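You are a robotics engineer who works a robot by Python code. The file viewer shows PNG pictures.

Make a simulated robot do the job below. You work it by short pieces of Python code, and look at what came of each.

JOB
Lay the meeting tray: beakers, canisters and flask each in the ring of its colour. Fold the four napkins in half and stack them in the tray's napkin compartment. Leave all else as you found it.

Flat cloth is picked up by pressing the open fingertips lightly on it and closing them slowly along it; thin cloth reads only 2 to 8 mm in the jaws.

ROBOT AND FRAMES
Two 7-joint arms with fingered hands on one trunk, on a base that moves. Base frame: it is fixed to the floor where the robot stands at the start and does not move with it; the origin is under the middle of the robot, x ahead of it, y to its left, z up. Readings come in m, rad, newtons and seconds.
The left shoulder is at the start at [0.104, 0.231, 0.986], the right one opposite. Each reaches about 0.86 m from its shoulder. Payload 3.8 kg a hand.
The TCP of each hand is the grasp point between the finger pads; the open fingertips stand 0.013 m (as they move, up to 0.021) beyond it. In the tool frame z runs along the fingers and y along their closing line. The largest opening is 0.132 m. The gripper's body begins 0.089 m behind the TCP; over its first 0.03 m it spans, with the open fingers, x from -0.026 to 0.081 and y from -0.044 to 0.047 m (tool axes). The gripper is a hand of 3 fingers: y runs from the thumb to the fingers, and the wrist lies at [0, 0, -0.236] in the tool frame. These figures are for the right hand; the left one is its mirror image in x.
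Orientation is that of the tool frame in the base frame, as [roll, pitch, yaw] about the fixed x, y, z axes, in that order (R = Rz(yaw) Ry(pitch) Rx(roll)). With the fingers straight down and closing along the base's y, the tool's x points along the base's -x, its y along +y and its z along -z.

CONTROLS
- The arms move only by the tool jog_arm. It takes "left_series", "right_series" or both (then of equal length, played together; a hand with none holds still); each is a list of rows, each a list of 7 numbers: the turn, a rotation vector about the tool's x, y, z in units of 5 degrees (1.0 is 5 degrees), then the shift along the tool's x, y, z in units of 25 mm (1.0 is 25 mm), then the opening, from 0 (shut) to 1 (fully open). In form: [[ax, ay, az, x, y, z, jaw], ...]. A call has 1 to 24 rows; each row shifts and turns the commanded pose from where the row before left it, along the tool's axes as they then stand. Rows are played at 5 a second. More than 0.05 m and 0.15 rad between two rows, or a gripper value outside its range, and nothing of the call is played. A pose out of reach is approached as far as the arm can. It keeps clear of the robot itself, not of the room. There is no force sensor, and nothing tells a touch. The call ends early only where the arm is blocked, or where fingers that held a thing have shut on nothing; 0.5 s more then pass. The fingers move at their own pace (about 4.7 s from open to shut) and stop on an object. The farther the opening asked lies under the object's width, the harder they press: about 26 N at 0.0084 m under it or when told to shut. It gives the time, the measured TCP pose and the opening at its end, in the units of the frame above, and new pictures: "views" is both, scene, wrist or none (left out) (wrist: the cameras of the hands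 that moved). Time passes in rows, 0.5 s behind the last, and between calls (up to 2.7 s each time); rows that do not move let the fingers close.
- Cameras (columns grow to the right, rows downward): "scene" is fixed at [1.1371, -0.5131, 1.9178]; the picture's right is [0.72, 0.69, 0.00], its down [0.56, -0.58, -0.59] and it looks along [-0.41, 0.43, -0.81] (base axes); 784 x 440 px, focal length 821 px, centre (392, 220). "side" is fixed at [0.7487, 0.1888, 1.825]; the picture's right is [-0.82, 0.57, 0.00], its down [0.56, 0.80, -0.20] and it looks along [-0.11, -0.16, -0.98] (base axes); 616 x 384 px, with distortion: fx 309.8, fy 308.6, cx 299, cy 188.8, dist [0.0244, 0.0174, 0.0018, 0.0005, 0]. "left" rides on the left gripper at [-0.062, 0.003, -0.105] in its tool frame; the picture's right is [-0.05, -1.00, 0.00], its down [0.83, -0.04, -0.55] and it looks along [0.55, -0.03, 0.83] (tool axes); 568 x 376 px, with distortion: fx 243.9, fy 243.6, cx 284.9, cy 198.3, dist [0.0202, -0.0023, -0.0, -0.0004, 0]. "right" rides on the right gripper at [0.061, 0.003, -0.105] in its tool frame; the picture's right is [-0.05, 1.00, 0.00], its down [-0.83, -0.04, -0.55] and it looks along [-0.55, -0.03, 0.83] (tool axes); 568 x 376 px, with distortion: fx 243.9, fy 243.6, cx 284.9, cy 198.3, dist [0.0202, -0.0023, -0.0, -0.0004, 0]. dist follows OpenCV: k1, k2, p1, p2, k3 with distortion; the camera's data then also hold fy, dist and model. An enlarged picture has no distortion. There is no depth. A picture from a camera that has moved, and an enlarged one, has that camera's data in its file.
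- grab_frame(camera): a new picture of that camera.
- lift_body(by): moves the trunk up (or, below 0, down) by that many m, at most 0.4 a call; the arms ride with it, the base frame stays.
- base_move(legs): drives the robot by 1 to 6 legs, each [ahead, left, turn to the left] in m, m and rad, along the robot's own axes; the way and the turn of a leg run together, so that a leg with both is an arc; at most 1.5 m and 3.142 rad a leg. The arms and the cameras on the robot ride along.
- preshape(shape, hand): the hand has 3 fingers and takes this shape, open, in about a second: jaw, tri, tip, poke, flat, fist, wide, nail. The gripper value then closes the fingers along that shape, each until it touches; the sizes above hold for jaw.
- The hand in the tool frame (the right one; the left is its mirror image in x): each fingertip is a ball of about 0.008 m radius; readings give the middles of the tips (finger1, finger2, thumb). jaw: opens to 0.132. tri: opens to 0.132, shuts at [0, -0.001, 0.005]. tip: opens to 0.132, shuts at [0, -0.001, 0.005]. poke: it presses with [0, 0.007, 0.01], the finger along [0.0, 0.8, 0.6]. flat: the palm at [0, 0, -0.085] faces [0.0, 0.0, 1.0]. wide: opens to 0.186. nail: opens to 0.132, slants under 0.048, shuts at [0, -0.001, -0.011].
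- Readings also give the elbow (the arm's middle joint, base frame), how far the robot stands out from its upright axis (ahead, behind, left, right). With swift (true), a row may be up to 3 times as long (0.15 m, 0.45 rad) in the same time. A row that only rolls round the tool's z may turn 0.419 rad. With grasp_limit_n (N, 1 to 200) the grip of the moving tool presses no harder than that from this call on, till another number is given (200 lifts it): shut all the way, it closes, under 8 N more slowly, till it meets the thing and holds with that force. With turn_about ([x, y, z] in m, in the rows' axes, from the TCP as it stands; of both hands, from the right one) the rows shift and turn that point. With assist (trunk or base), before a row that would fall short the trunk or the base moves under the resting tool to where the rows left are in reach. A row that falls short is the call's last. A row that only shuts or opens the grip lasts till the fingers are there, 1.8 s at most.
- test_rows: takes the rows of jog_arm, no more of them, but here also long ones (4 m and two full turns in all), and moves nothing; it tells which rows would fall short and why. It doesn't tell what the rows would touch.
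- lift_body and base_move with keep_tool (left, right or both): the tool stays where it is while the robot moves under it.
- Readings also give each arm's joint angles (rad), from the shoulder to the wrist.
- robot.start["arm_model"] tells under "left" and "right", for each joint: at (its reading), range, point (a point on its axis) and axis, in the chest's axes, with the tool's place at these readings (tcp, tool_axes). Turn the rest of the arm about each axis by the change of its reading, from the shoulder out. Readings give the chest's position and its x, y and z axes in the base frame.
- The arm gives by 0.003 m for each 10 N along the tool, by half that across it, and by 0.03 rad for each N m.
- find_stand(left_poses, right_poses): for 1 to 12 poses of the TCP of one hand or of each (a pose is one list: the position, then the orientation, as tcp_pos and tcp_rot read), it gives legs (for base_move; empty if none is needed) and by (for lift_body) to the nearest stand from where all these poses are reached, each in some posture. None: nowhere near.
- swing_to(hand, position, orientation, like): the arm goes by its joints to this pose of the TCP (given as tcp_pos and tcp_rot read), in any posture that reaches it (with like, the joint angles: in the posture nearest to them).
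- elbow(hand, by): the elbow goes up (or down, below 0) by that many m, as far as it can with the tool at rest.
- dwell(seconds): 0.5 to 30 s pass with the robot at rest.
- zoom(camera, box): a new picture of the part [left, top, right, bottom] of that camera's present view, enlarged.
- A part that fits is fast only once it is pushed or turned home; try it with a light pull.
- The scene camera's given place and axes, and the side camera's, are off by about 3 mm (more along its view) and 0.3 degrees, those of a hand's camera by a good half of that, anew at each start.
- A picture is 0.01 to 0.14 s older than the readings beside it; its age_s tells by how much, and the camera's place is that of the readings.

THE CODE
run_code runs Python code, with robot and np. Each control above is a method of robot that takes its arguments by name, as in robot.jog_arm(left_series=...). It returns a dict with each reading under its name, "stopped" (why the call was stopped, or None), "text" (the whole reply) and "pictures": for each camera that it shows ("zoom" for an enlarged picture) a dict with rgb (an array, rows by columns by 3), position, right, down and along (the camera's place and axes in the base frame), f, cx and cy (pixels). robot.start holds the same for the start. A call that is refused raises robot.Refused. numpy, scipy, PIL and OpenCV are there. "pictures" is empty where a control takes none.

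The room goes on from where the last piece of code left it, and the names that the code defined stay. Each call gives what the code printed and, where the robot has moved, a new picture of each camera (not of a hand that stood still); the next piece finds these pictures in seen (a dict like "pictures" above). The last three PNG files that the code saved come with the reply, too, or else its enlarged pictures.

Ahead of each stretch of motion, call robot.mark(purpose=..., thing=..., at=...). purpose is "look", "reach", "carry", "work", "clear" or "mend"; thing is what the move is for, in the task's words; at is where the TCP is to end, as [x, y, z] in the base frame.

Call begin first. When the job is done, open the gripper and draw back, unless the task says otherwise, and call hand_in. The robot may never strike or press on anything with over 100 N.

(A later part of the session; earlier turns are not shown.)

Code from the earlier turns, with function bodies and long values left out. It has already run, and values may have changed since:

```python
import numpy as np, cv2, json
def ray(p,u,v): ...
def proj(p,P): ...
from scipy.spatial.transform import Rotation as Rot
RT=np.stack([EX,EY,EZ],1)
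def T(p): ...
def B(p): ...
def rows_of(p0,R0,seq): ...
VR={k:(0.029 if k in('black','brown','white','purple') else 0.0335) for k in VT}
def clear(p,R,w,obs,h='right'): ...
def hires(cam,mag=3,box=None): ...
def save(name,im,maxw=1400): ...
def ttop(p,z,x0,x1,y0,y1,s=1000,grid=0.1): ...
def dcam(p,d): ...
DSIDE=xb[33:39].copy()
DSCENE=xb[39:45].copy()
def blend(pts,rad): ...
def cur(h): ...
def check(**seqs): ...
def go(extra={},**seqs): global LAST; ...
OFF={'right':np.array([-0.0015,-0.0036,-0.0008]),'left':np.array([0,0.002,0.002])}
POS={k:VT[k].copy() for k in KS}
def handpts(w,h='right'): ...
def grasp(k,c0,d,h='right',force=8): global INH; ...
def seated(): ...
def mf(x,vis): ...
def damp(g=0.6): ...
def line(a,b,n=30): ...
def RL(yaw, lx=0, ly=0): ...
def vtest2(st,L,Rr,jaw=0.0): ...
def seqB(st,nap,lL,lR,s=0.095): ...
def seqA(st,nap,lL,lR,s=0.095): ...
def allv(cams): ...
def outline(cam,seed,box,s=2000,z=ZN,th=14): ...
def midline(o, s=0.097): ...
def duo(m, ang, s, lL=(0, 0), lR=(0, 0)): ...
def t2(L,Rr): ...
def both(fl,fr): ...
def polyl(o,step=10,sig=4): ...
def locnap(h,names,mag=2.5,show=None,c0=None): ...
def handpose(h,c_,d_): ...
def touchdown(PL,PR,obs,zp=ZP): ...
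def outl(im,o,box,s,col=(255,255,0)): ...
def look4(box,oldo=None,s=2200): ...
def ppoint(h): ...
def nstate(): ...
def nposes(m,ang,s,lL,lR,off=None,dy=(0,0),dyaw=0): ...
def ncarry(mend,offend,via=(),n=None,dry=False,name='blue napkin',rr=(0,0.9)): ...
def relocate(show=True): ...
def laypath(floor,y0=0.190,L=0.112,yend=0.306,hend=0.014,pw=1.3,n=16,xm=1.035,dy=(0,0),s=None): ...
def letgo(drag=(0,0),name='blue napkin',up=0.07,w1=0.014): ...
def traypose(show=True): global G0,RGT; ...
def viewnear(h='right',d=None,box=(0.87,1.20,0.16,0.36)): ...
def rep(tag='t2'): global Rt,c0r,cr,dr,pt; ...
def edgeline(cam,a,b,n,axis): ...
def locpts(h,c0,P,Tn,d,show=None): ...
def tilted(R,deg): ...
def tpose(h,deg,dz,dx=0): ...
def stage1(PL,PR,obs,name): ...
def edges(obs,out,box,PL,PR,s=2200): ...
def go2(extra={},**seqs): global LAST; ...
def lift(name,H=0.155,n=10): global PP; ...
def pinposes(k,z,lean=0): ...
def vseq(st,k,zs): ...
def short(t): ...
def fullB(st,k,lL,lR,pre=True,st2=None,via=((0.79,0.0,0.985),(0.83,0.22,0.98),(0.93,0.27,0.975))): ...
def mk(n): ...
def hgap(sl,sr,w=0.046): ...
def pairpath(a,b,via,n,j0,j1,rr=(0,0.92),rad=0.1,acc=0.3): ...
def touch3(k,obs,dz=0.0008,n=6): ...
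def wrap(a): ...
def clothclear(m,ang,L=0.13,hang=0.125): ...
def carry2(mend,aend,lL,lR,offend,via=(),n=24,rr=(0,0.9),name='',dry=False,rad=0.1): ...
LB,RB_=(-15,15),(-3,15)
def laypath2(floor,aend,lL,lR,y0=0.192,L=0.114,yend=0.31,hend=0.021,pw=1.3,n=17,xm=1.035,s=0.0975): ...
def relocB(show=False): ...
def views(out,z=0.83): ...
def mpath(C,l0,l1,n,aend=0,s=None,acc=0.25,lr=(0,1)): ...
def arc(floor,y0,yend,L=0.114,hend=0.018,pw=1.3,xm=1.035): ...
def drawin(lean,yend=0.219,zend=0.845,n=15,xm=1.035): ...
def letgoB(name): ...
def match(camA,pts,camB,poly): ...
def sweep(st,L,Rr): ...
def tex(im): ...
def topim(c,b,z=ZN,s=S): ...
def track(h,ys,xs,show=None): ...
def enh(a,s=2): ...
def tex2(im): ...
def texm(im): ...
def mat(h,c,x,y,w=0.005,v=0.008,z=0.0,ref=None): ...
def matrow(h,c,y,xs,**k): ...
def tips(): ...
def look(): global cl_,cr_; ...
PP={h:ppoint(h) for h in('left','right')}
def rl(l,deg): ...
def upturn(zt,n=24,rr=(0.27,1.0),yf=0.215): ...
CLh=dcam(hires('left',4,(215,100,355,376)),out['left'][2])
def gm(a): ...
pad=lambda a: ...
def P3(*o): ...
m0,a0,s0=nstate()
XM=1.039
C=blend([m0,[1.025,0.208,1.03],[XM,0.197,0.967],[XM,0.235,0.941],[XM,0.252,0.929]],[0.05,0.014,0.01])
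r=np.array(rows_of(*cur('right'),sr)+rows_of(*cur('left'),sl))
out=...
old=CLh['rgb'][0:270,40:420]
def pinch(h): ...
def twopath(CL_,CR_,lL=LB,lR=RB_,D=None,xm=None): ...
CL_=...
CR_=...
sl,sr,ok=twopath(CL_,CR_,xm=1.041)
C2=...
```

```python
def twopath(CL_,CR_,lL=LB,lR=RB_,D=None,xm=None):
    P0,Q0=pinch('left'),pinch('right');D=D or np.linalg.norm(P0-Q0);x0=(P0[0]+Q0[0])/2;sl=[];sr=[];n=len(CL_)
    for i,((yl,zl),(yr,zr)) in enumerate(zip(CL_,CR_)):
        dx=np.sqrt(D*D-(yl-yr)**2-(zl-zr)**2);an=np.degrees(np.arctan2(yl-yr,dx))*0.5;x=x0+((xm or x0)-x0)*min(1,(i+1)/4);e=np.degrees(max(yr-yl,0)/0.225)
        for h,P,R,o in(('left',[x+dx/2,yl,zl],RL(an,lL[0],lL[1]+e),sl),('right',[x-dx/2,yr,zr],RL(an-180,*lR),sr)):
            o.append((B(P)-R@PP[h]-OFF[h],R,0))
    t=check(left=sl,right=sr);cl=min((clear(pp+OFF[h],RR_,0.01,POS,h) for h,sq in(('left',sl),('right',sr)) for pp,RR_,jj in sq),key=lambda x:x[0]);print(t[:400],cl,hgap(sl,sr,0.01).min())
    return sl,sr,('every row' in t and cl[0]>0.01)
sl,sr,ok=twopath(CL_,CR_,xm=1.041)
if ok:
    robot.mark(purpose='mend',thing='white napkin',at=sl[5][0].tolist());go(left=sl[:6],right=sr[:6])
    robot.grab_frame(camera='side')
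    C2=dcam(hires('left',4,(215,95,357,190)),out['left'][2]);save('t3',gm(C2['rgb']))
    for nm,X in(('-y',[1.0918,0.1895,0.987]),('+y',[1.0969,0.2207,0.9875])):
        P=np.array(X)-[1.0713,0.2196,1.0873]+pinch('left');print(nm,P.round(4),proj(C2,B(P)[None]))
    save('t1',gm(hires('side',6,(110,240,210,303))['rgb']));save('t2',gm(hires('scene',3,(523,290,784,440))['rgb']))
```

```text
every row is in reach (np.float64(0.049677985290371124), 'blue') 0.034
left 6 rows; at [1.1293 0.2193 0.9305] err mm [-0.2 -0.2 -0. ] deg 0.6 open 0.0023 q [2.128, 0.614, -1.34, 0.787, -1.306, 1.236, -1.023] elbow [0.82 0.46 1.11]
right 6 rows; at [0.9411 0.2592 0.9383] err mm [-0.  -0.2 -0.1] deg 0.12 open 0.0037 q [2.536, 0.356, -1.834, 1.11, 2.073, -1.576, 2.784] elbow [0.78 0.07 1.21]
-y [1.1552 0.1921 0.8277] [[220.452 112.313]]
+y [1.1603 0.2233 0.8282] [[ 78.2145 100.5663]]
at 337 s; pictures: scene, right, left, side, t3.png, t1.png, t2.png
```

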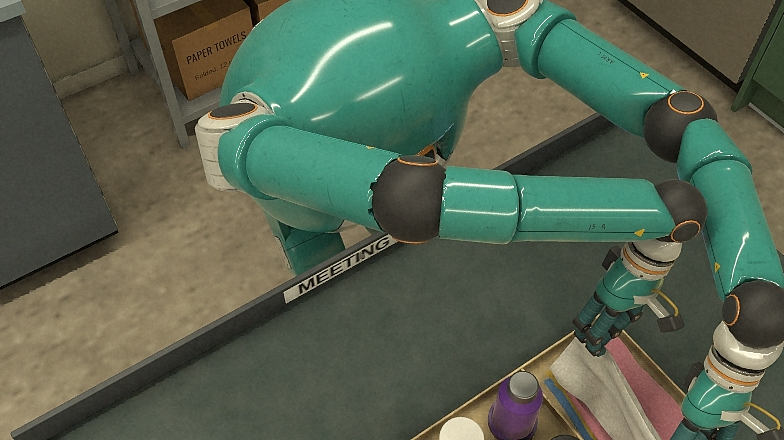

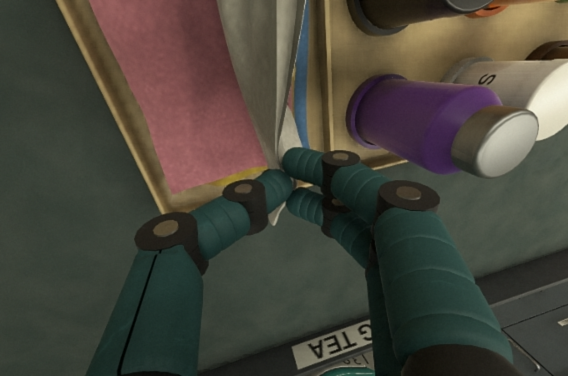

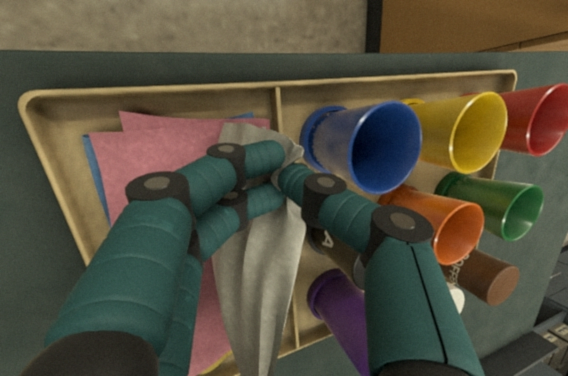

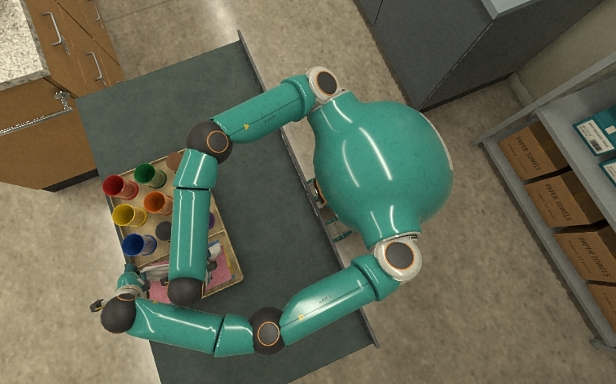

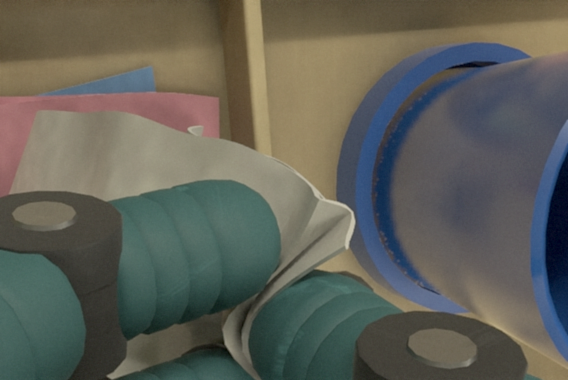

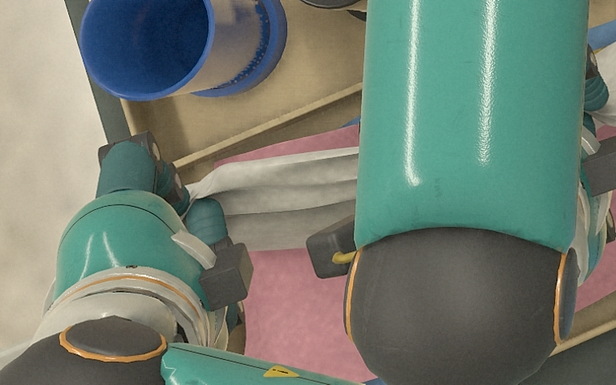

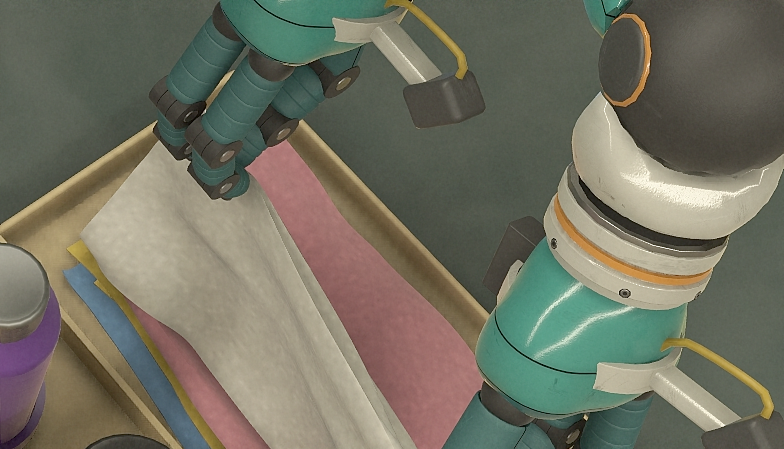

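```python
robot.mark(purpose='carry',thing='white napkin',at=sr[-1][0].tolist())
go(left=sl[6:],right=sr[6:]);robot.grab_frame(camera='side');out=relocB();views(out,0.84)
```

```text
left 9 rows; at [1.1308 0.3171 0.8563] err mm [0.2 0.  0. ] deg 0.38 open 0.0023 q [1.925, 0.77, -1.227, 0.974, -1.543, 1.241, -0.956] elbow [0.81 0.53 1.07]
right 9 rows; at [0.9398 0.3311 0.8628] err mm [-0.1  0.5 -0.3] deg 0.32 open 0.0037 q [2.389, 0.061, -1.826, 0.763, 2.014, -1.567, 2.677] elbow [0.77 0.14 1.14]
cam left shift(table) mm [2.88 2.51 3.28] rot mrad [ 2.6 -0.2 -3. ] n 247 med 0.086 in 0.92
cam right shift(table) mm [ 8.65 -3.95  0.03] rot mrad [-4.9  2.  -1.1] n 98 med 0.071 in 0.92
{'right': array([ 7.4, -5. ,  0.4]), 'left': array([3.7, 5.8, 2.7])} (array([1.042 , 0.322 , 0.8536]), np.float64(359.4016467400221), np.float64(0.09447594161860916))
at 340 s; pictures: scene, right, left, side, t1.png, t2.png, t3.png
```

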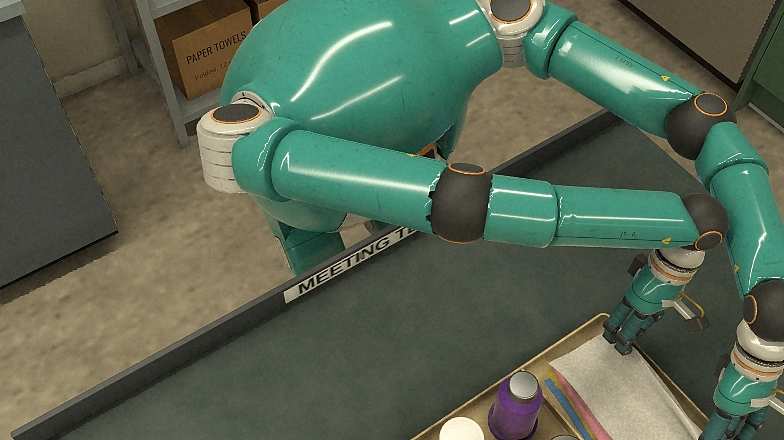

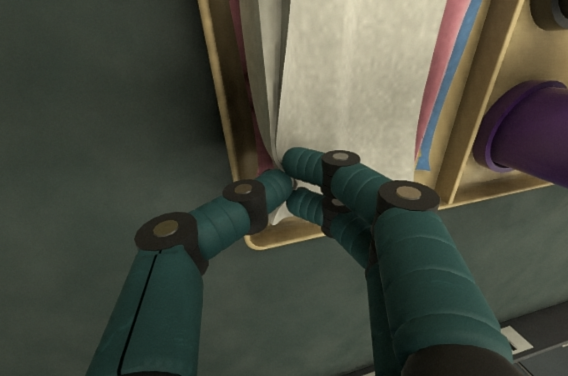

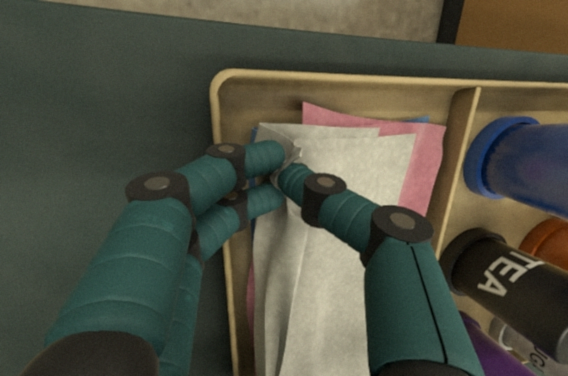

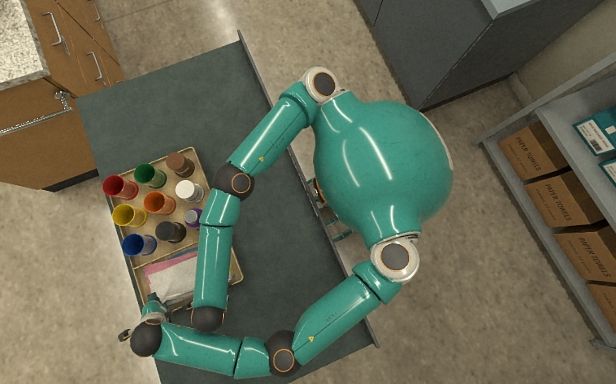

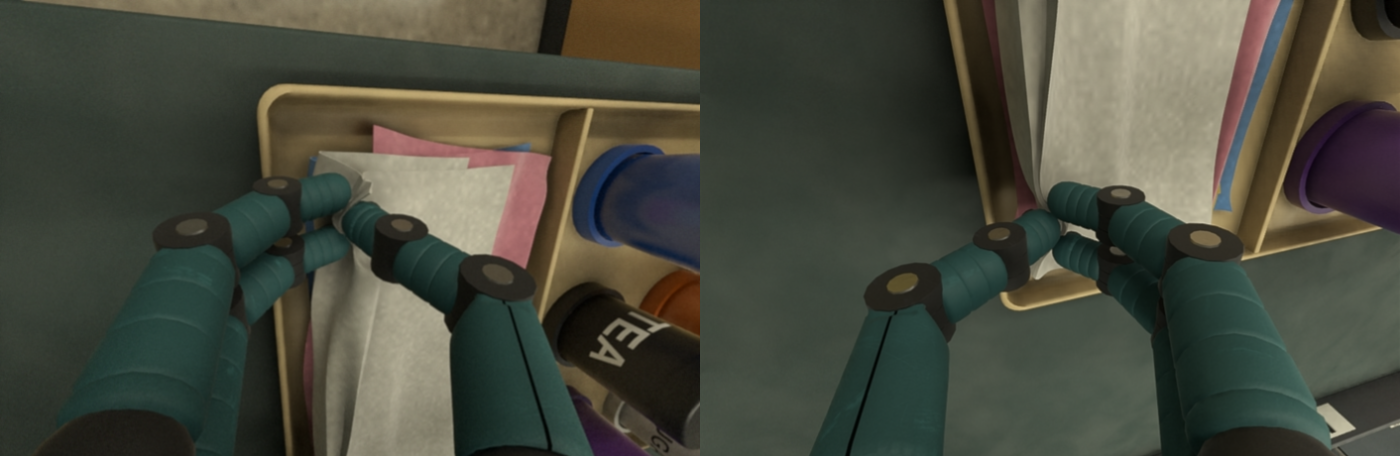

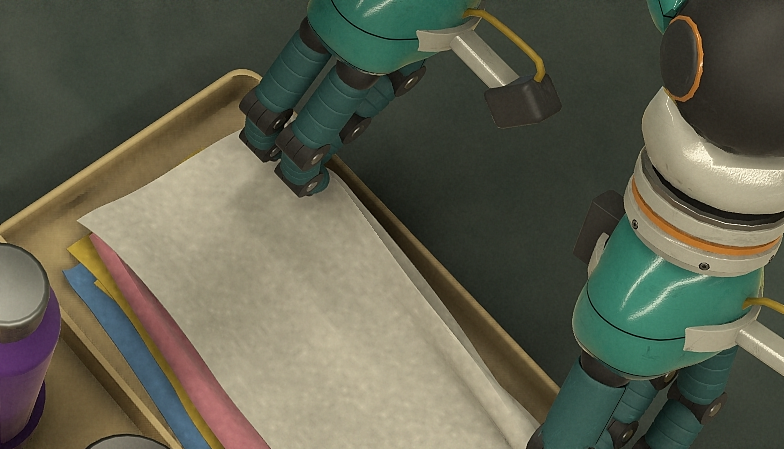

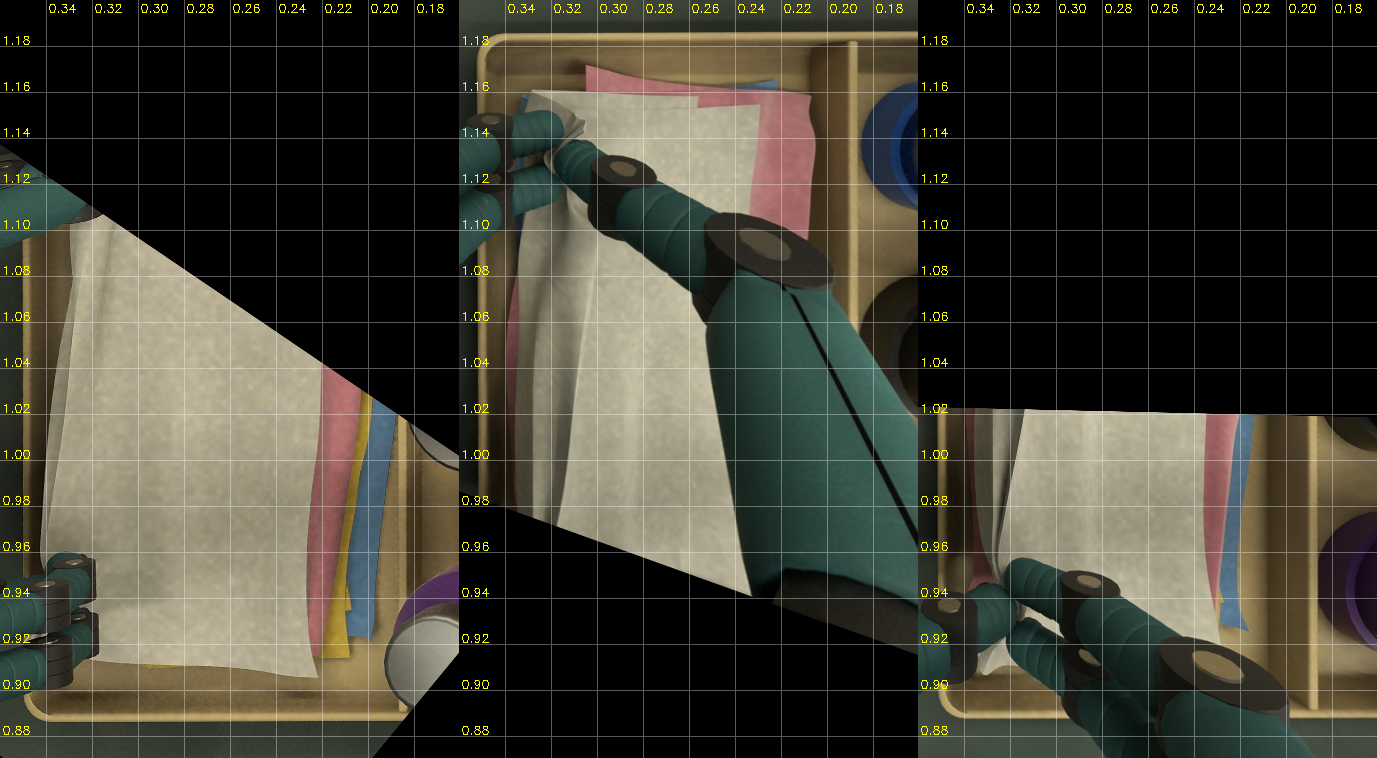

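```python
A1=dcam(hires('scene',6,(540,315,670,388)),DSCENE);A2=dcam(hires('side',6,(195,240,260,300)),DSIDE);A3=dcam(hires('right',4,(230,130,450,260)),out['right'][2]);A4=dcam(hires('left',4,(230,90,450,215)),out['left'][2])
save('t1',np.hstack([gm(A1['rgb'])[:384],gm(A2['rgb'])[:384]]));save('t2',gm(A3['rgb']));save('t3',gm(A4['rgb']))
```

```text
at 340 s; pictures: t1.png, t2.png, t3.png
```

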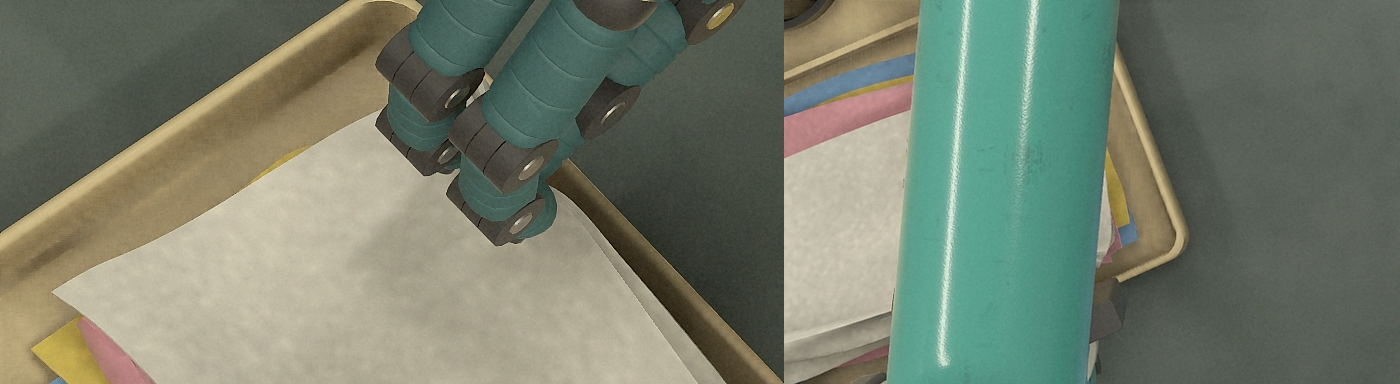

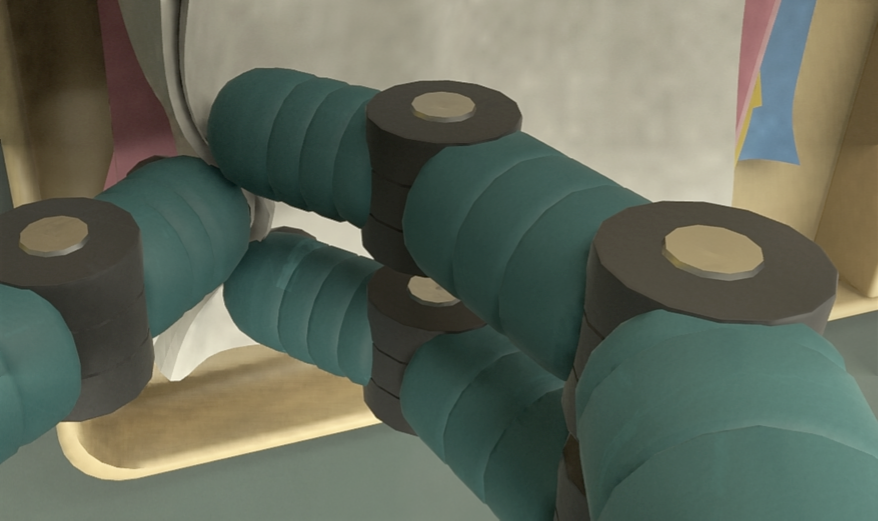

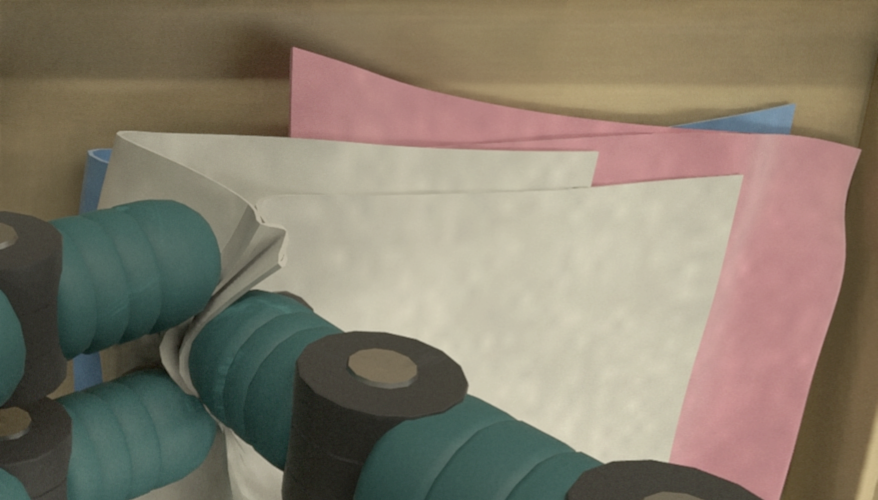

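```python
def twopath2(CL_,CR_,D=None,xm=None,lx=(-15,-3)):
    P0,Q0=pinch('left'),pinch('right');D=D or np.linalg.norm(P0-Q0);x0=(P0[0]+Q0[0])/2;sl=[];sr=[]
    for i,((yl,zl,el),(yr,zr,er)) in enumerate(zip(CL_,CR_)):
        dx=np.sqrt(D*D-(yl-yr)**2-(zl-zr)**2);an=np.degrees(np.arctan2(yl-yr,dx))*0.4;x=x0+((xm or x0)-x0)*min(1,(i+1)/6)
        Rl=RT@Rot.from_euler('x',-(el-15),degrees=True).as_matrix()@RT.T@RL(an,lx[0],15);Rr_=RT@Rot.from_euler('x',-(er-15),degrees=True).as_matrix()@RT.T@RL(an-180,lx[1],15)
        for h,P,R,o in(('left',[x+dx/2,yl,zl],Rl,sl),('right',[x-dx/2,yr,zr],Rr_,sr)):
            o.append((B(P)-R@PP[h]-OFF[h],R,0))
    t=check(left=sl,right=sr);cl=min((clear(pp+OFF[h],RR_,0.01,POS,h) for h,sq in(('left',sl),('right',sr)) for pp,RR_,jj in sq),key=lambda x:x[0])
    r=np.array(rows_of(*cur('right'),sr)+rows_of(*cur('left'),sl));print(t[:400],cl,hgap(sl,sr,0.01).min(),np.linalg.norm(r[:,3:6],axis=1).max()*0.025,np.radians(np.linalg.norm(r[:,:3],axis=1).max()*5))
    return sl,sr,('every row' in t and cl[0]>0.01)
def lowest(h,p,R,w):
    H=handpts(w,h);P=(p+OFF[h]+H[:,:3]@R.T)@RT;z=P[:,2]-H[:,3];i=np.argsort(z)[:4];return [(P[k,:2].round(3).tolist(),round(float(z[k]),4)) for k in i]
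def plan(E,Er):
    fl=np.array([.05,.18,.36,.56,.75,.9,1,1,1,1,1,1,1,1,1]);
    L=[(0.317,0.861),(0.305,0.879),(0.288,0.899),(0.269,0.917),(0.251,0.929),(0.238,0.933),(0.233,0.928),(0.237,0.920),(0.248,0.912),(0.262,0.903),(0.277,0.892),(0.292,0.880),(0.305,0.869),(0.314,0.862),(0.318,0.859)]
    R_=[(0.320,0.860),(0.312,0.872),(0.300,0.887),(0.288,0.900),(0.278,0.910),(0.271,0.916),(0.269,0.917),(0.270,0.916),(0.275,0.911),(0.283,0.903),(0.293,0.892),(0.304,0.879),(0.313,0.868),(0.319,0.861),(0.3215,0.858)]
    return twopath2([(y,z,15+(E-15)*f) for (y,z),f in zip(L,fl)],[(y,z,15+(Er-15)*f) for (y,z),f in zip(R_,fl)],xm=1.043)
print(pinch('left'),pinch('right'))
for E,Er in((45,25),(42,22)):
    sl,sr,ok=plan(E,Er);print(E,ok,T(sl[-1][1][:,2]),lowest('left',*sl[-1][:2],0.003),lowest('right',*sr[-1][:2],0.003))
    if ok: break
```

```text
[1.1365 0.321  0.8515] [0.9476 0.3229 0.8558]
every row is in reach (np.float64(0.06331085713352909), 'blue') 0.027 0.02559931677268445 0.10200169660522505
45 True [ 0.2506 -0.6846 -0.6846] [([1.125, 0.325], 0.843), ([1.123, 0.332], 0.8477), ([1.149, 0.329], 0.8479), ([1.121, 0.34], 0.8525)] [([0.949, 0.332], 0.8472), ([0.948, 0.338], 0.8544), ([0.936, 0.315], 0.8546), ([0.96, 0.315], 0.8558)]
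at 340 s; pictures: scene, side
```

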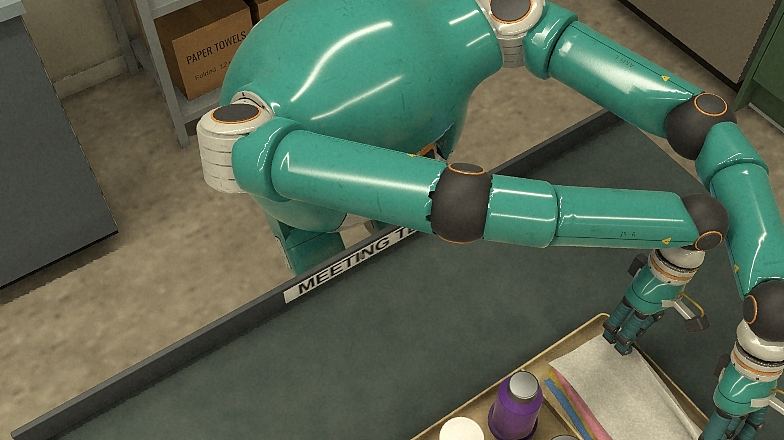

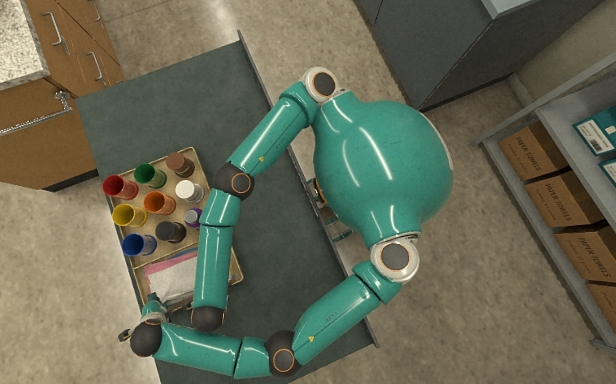

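```python
robot.mark(purpose='mend',thing='white napkin',at=sl[-1][0].tolist())
go(left=sl,right=sr);robot.grab_frame(camera='side');o0={h:OFF[h].copy() for h in OFF};out=relocB();views(out,0.84);print(pinch('left'),pinch('right'))
```

```text
left 15 rows; at [1.1317 0.3179 0.8623] err mm [-0.   0.3  0.5] deg 0.12 open 0.0023 q [1.67, 0.86, -0.913, 0.969, -1.218, 1.086, -1.216] elbow [0.79 0.58 1.01]
right 15 rows; at [0.9388 0.3297 0.8651] err mm [-1.9 -1.3  0.7] deg 0.17 open 0.0037 q [2.314, -0.253, -1.859, 0.194, 1.888, -1.819, 2.435] elbow [0.72 0.21 1.08]
cam left shift(table) mm [3.26 1.86 4.07] rot mrad [  3.2  -0.6 -10.1] n 414 med 0.141 in 0.79
cam right shift(table) mm [ 8.4  -4.66 -0.31] rot mrad [-4.9  6.5 -3.7] n 154 med 0.088 in 0.88
{'right': array([ 6.6, -5.5,  0.5]), 'left': array([3.4, 4.7, 1.9])} (array([1.0414, 0.3185, 0.8588]), np.float64(359.25199752592073), np.float64(0.09569579034375861))
[1.1371 0.3172 0.8587] [0.9458 0.3197 0.8589]
at 344 s; pictures: scene, right, left, side, t1.png, t2.png, t3.png
```

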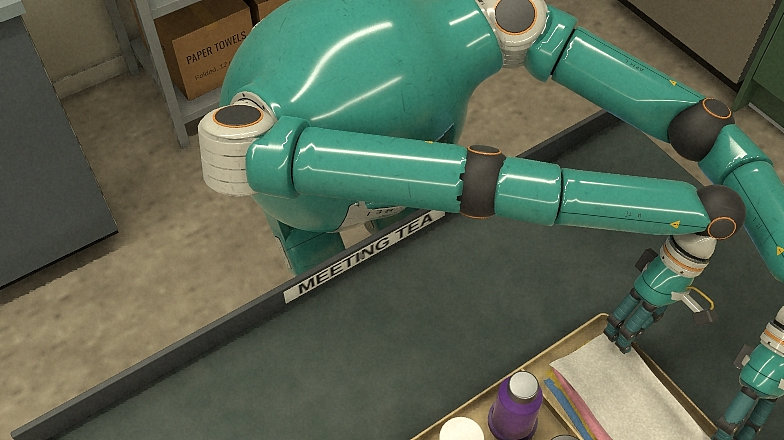

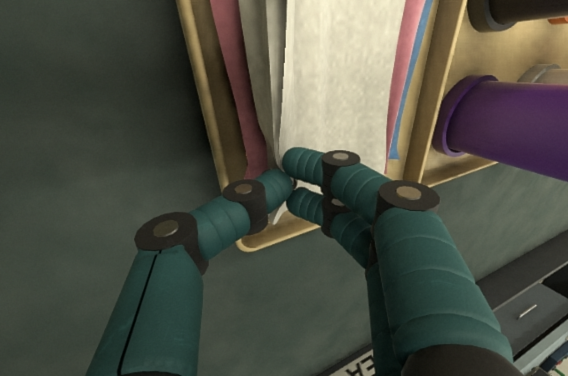

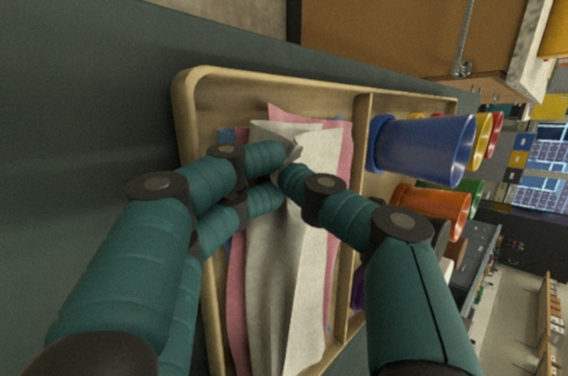

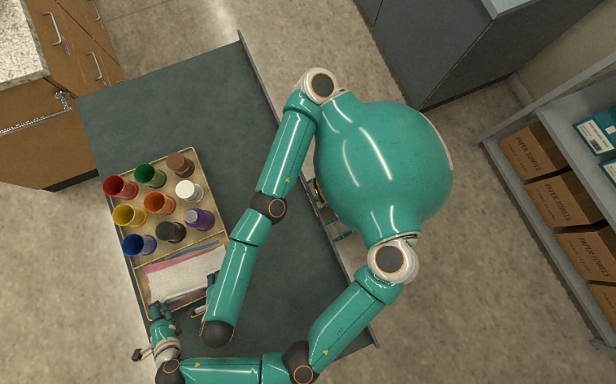

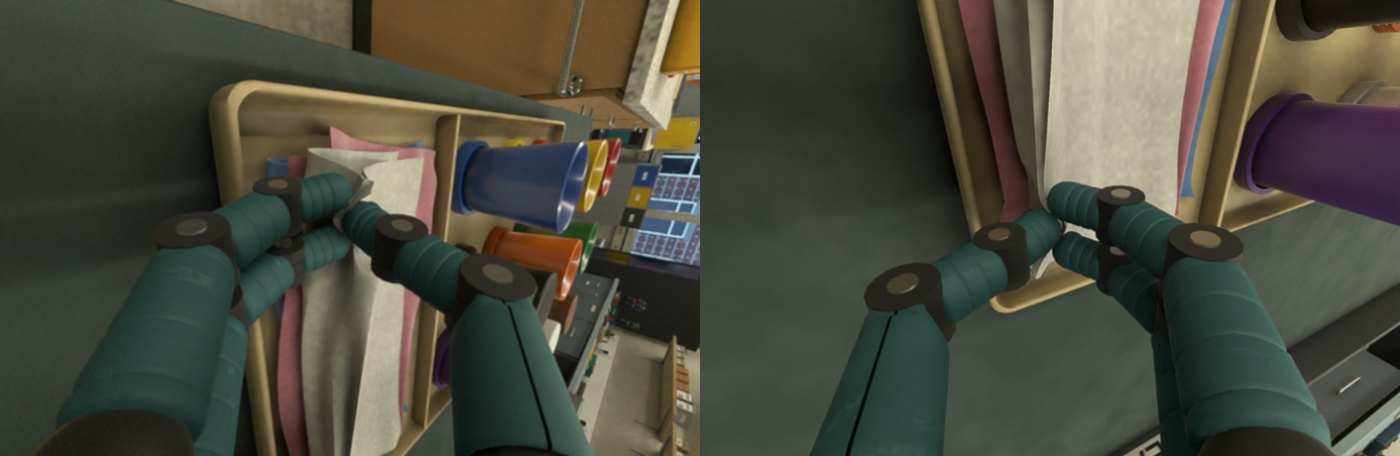

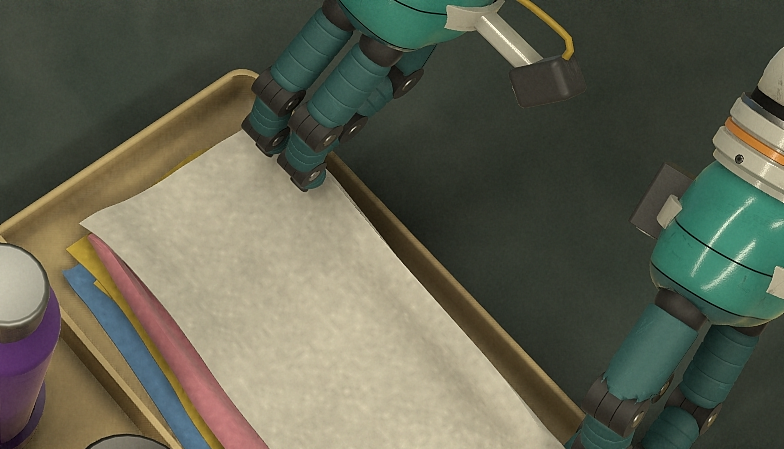

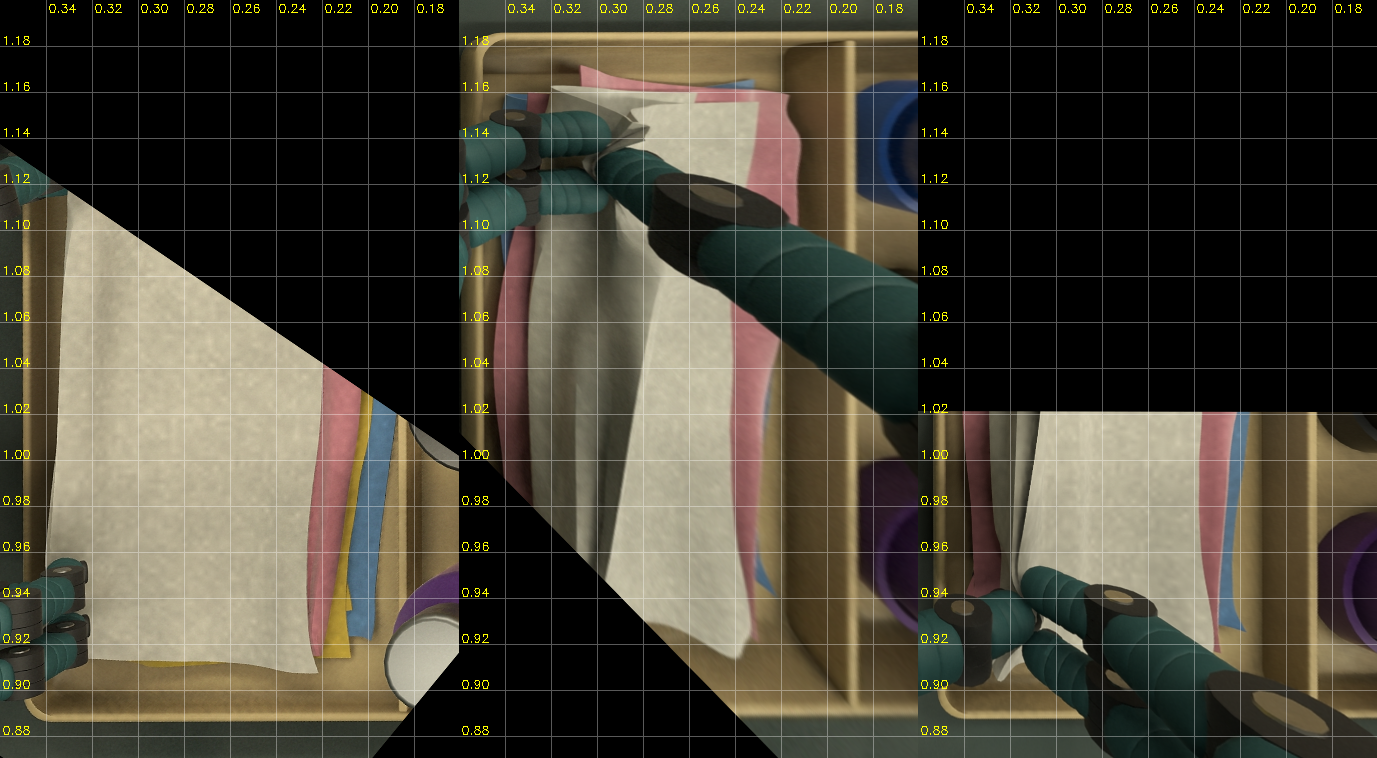

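```python
S1=dcam(hires('side',6,(130,255,232,319)),DSIDE);S2=dcam(hires('side',6,(160,235,262,299)),DSIDE);A4=dcam(hires('left',5,(230,100,360,186)),out['left'][2]);A5=dcam(hires('left',5,(240,290,354,376)),out['left'][2])
up=lambda a,s:cv2.resize(gm(a),None,fx=s,fy=s,interpolation=cv2.INTER_CUBIC)
save('t1',np.vstack([up(S1['rgb'],2)[:760,:1220],up(S2['rgb'],2)[:700,:1220]]));save('t2',up(A4['rgb'],2));save('t3',up(A5['rgb'],2));print(S1['rgb'].shape,A4['rgb'].shape)
```

```text
(385, 616, 3) (431, 650, 3)
at 344 s; pictures: t1.png, t2.png, t3.png
```

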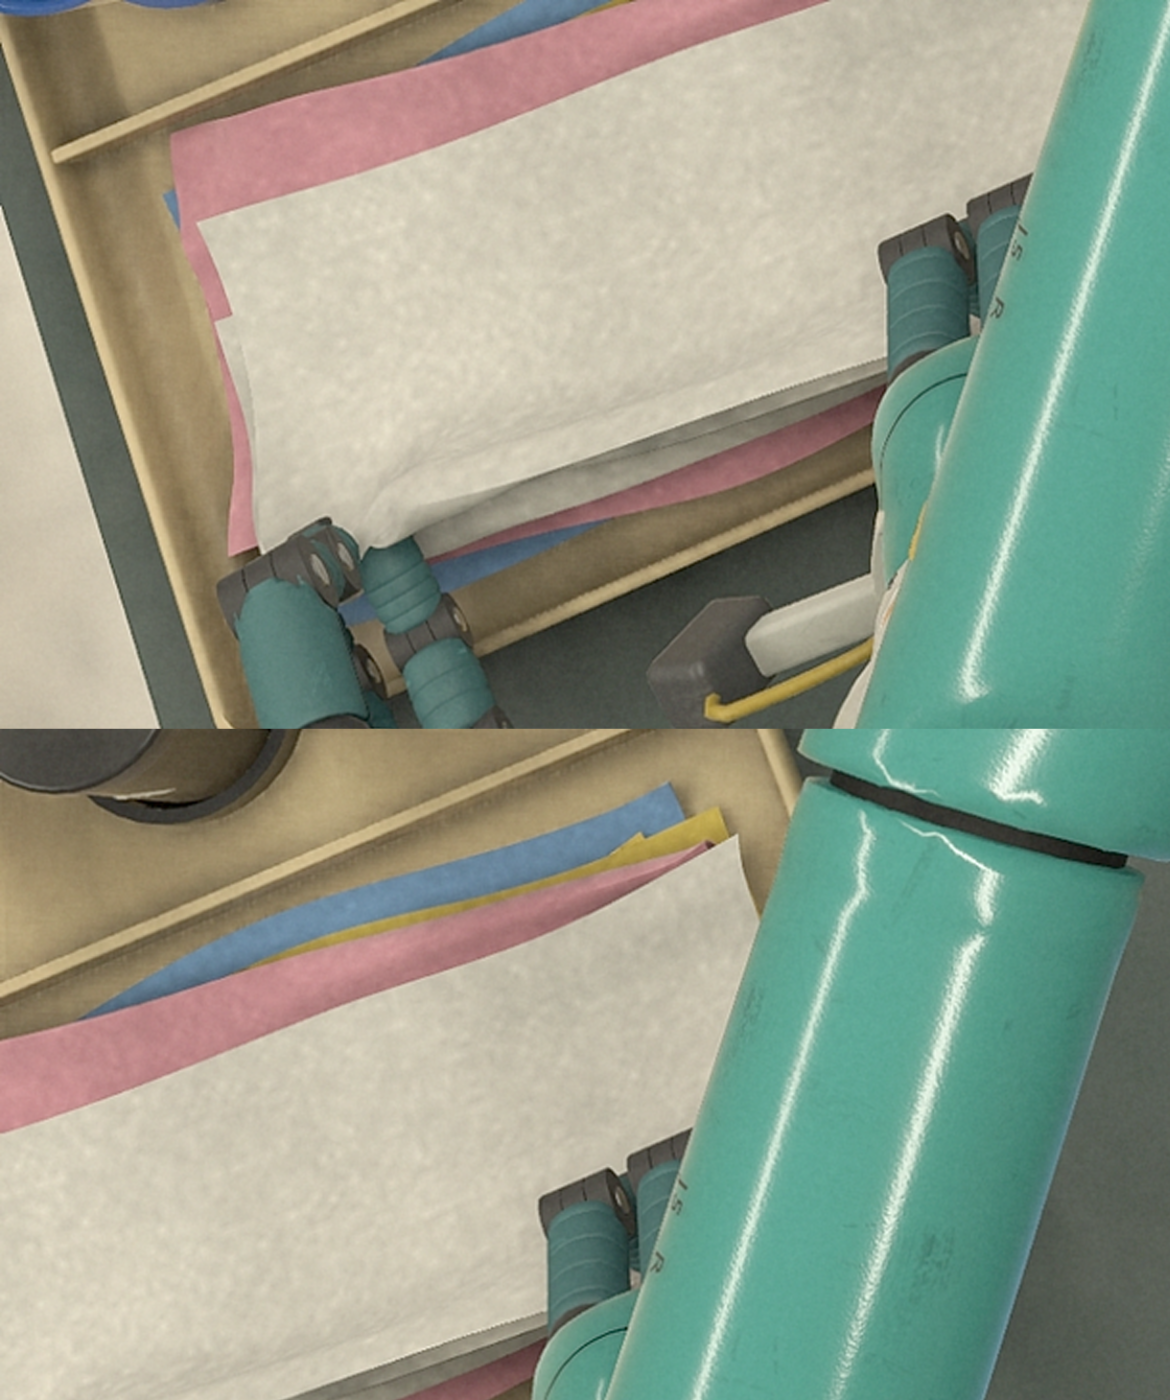

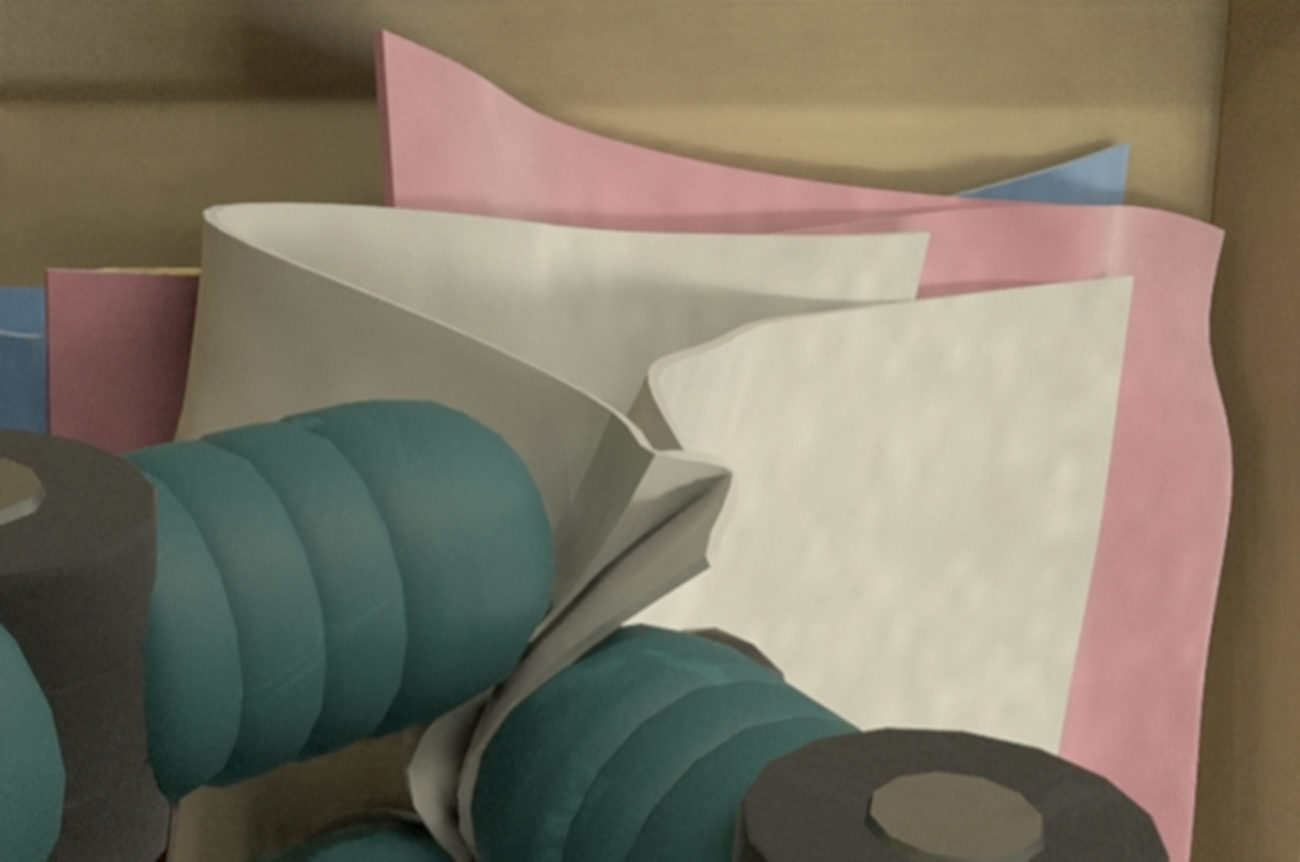

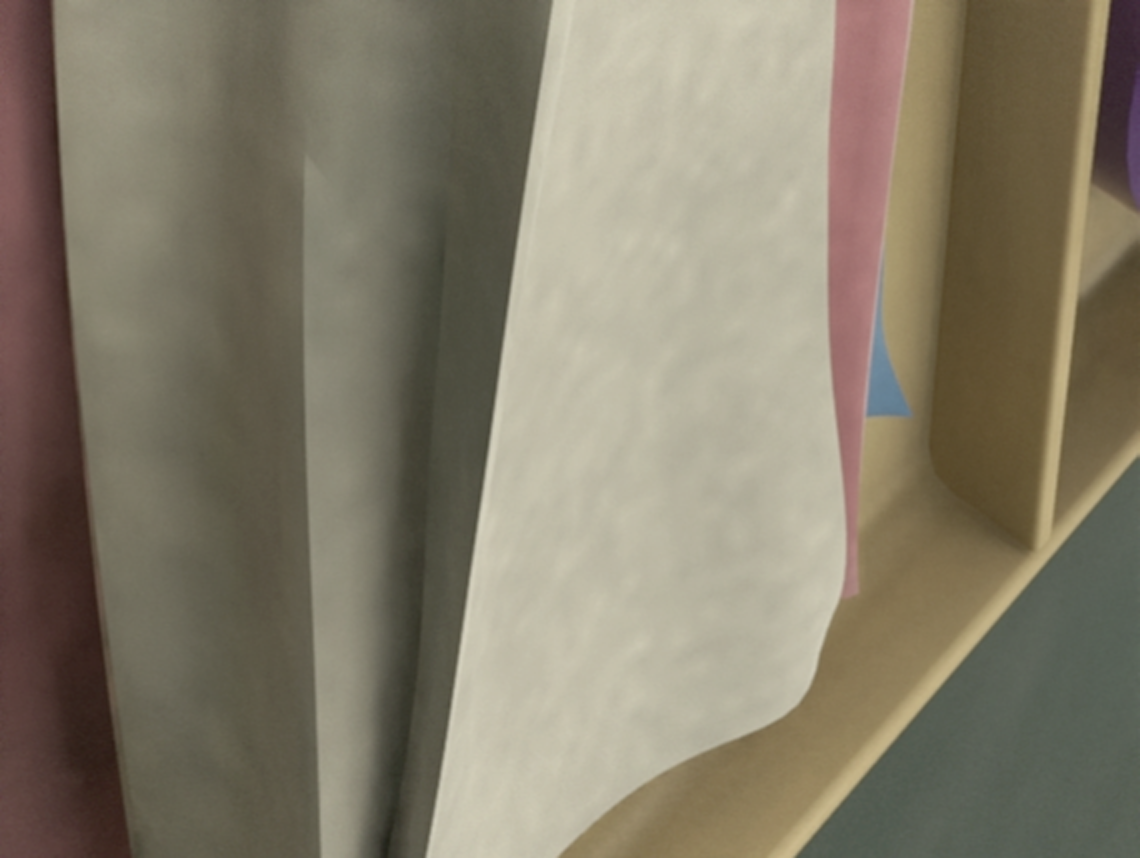

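```python
k=1400/1460 if False else 1
s1=1220/1170/2
print('top corner',P3((S1,197*s1,221*s1),(A4,1133/2,277/2)))
print('low corner',P3((S1,214*s1,321*s1),(A4,930/2,233/2)))
print('pink fold corner',P3((S1,170*s1,134*s1),(A4,1224/2,231/2)))
print('pink top corner',P3((S1,228*s1,556*s1),(A4,383/2,30/2)))
for nm,(u,v) in(('kink',(205,213)),('crest1',(655,452)),('crest2',(733,472)),('crest3',(708,566)),('top bend',(650,375))):
    o,d=ray(A4,u/2,v/2);o=T(o);d=T(d);print(nm,[(o+d*(x-o[0])/d[0]).round(3).tolist() for x in(1.155,1.16,1.164)])
print(T(A4['position']))
```

```text
top corner (array([1.1548, 0.2171, 0.8321]), [0.0001, 0.0001])
low corner (array([1.1591, 0.2436, 0.8305]), [0.0, 0.0])
pink fold corner (array([1.1577, 0.1915, 0.8254]), [0.0001, 0.0001])
pink top corner (array([1.1721, 0.3024, 0.8345]), [0.0, 0.0])
kink [[1.155, 0.185, 0.662], [1.16, 0.274, 0.78], [1.164, 0.346, 0.874]]
crest1 [[1.155, 0.331, 0.883], [1.16, 0.361, 0.91], [1.164, 0.384, 0.932]]
crest2 [[1.155, 0.334, 0.889], [1.16, 0.362, 0.913], [1.164, 0.385, 0.933]]
crest3 [[1.155, 0.349, 0.902], [1.16, 0.371, 0.921], [1.164, 0.389, 0.936]]
top bend [[1.155, 0.309, 0.862], [1.16, 0.348, 0.898], [1.164, 0.378, 0.926]]
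[1.1672 0.4027 0.9486]
at 344 s; pictures: none, as the robot has not moved
```

```python
p,R=cur('left');tg=p+B([0,0.0125,-0.004]);print(lowest('left',tg,R,0.003))
H=handpts(0.003,'left');Pq=(tg+OFF['left']+H[:,:3]@R.T)@RT;dr=np.abs(Pq[:,1]-0.352)-0.004;dz=Pq[:,2]-0.840
print('rim clearance',(np.where((dr>0)&(dz>0),np.hypot(dr,dz),np.maximum(dr,dz))-H[:,3]).min())
sq=[(p+B([0,dy,dz]),R,0) for dy,dz in((0.002,-0.0022),(0.0065,-0.0036),(0.0108,-0.004),(0.0125,-0.004))]
t=check(left=sq);print(t)
if 'every row' in t:
    robot.mark(purpose='work',thing='white napkin',at=sq[-1][0].tolist());go(left=sq);robot.grab_frame(camera='side')
    S1=dcam(hires('side',6,(130,255,232,319)),DSIDE);A4=dcam(hires('left',5,(230,100,360,186)),out['left'][2])
    save('t1',up(S1['rgb'],1.8));save('t2',up(A4['rgb'],1.8));save('t3',ttop(S1,0.832,1.08,1.2,0.18,0.36,5000,0.01))
```

```text
[([1.125, 0.337], 0.8386), ([1.123, 0.344], 0.8434), ([1.148, 0.34], 0.8436), ([1.121, 0.351], 0.8482)]
rim clearance 0.003989991579782141
every row is in reach
left 4 rows; at [1.1319 0.331  0.8586] err mm [0.2 0.5 0.3] deg 0.06 open 0.0023 q [1.656, 0.874, -0.904, 0.958, -1.206, 1.096, -1.244] elbow [0.79 0.58 1.01]
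at 345 s; pictures: scene, left, side, t1.png, t2.png, t3.png
```

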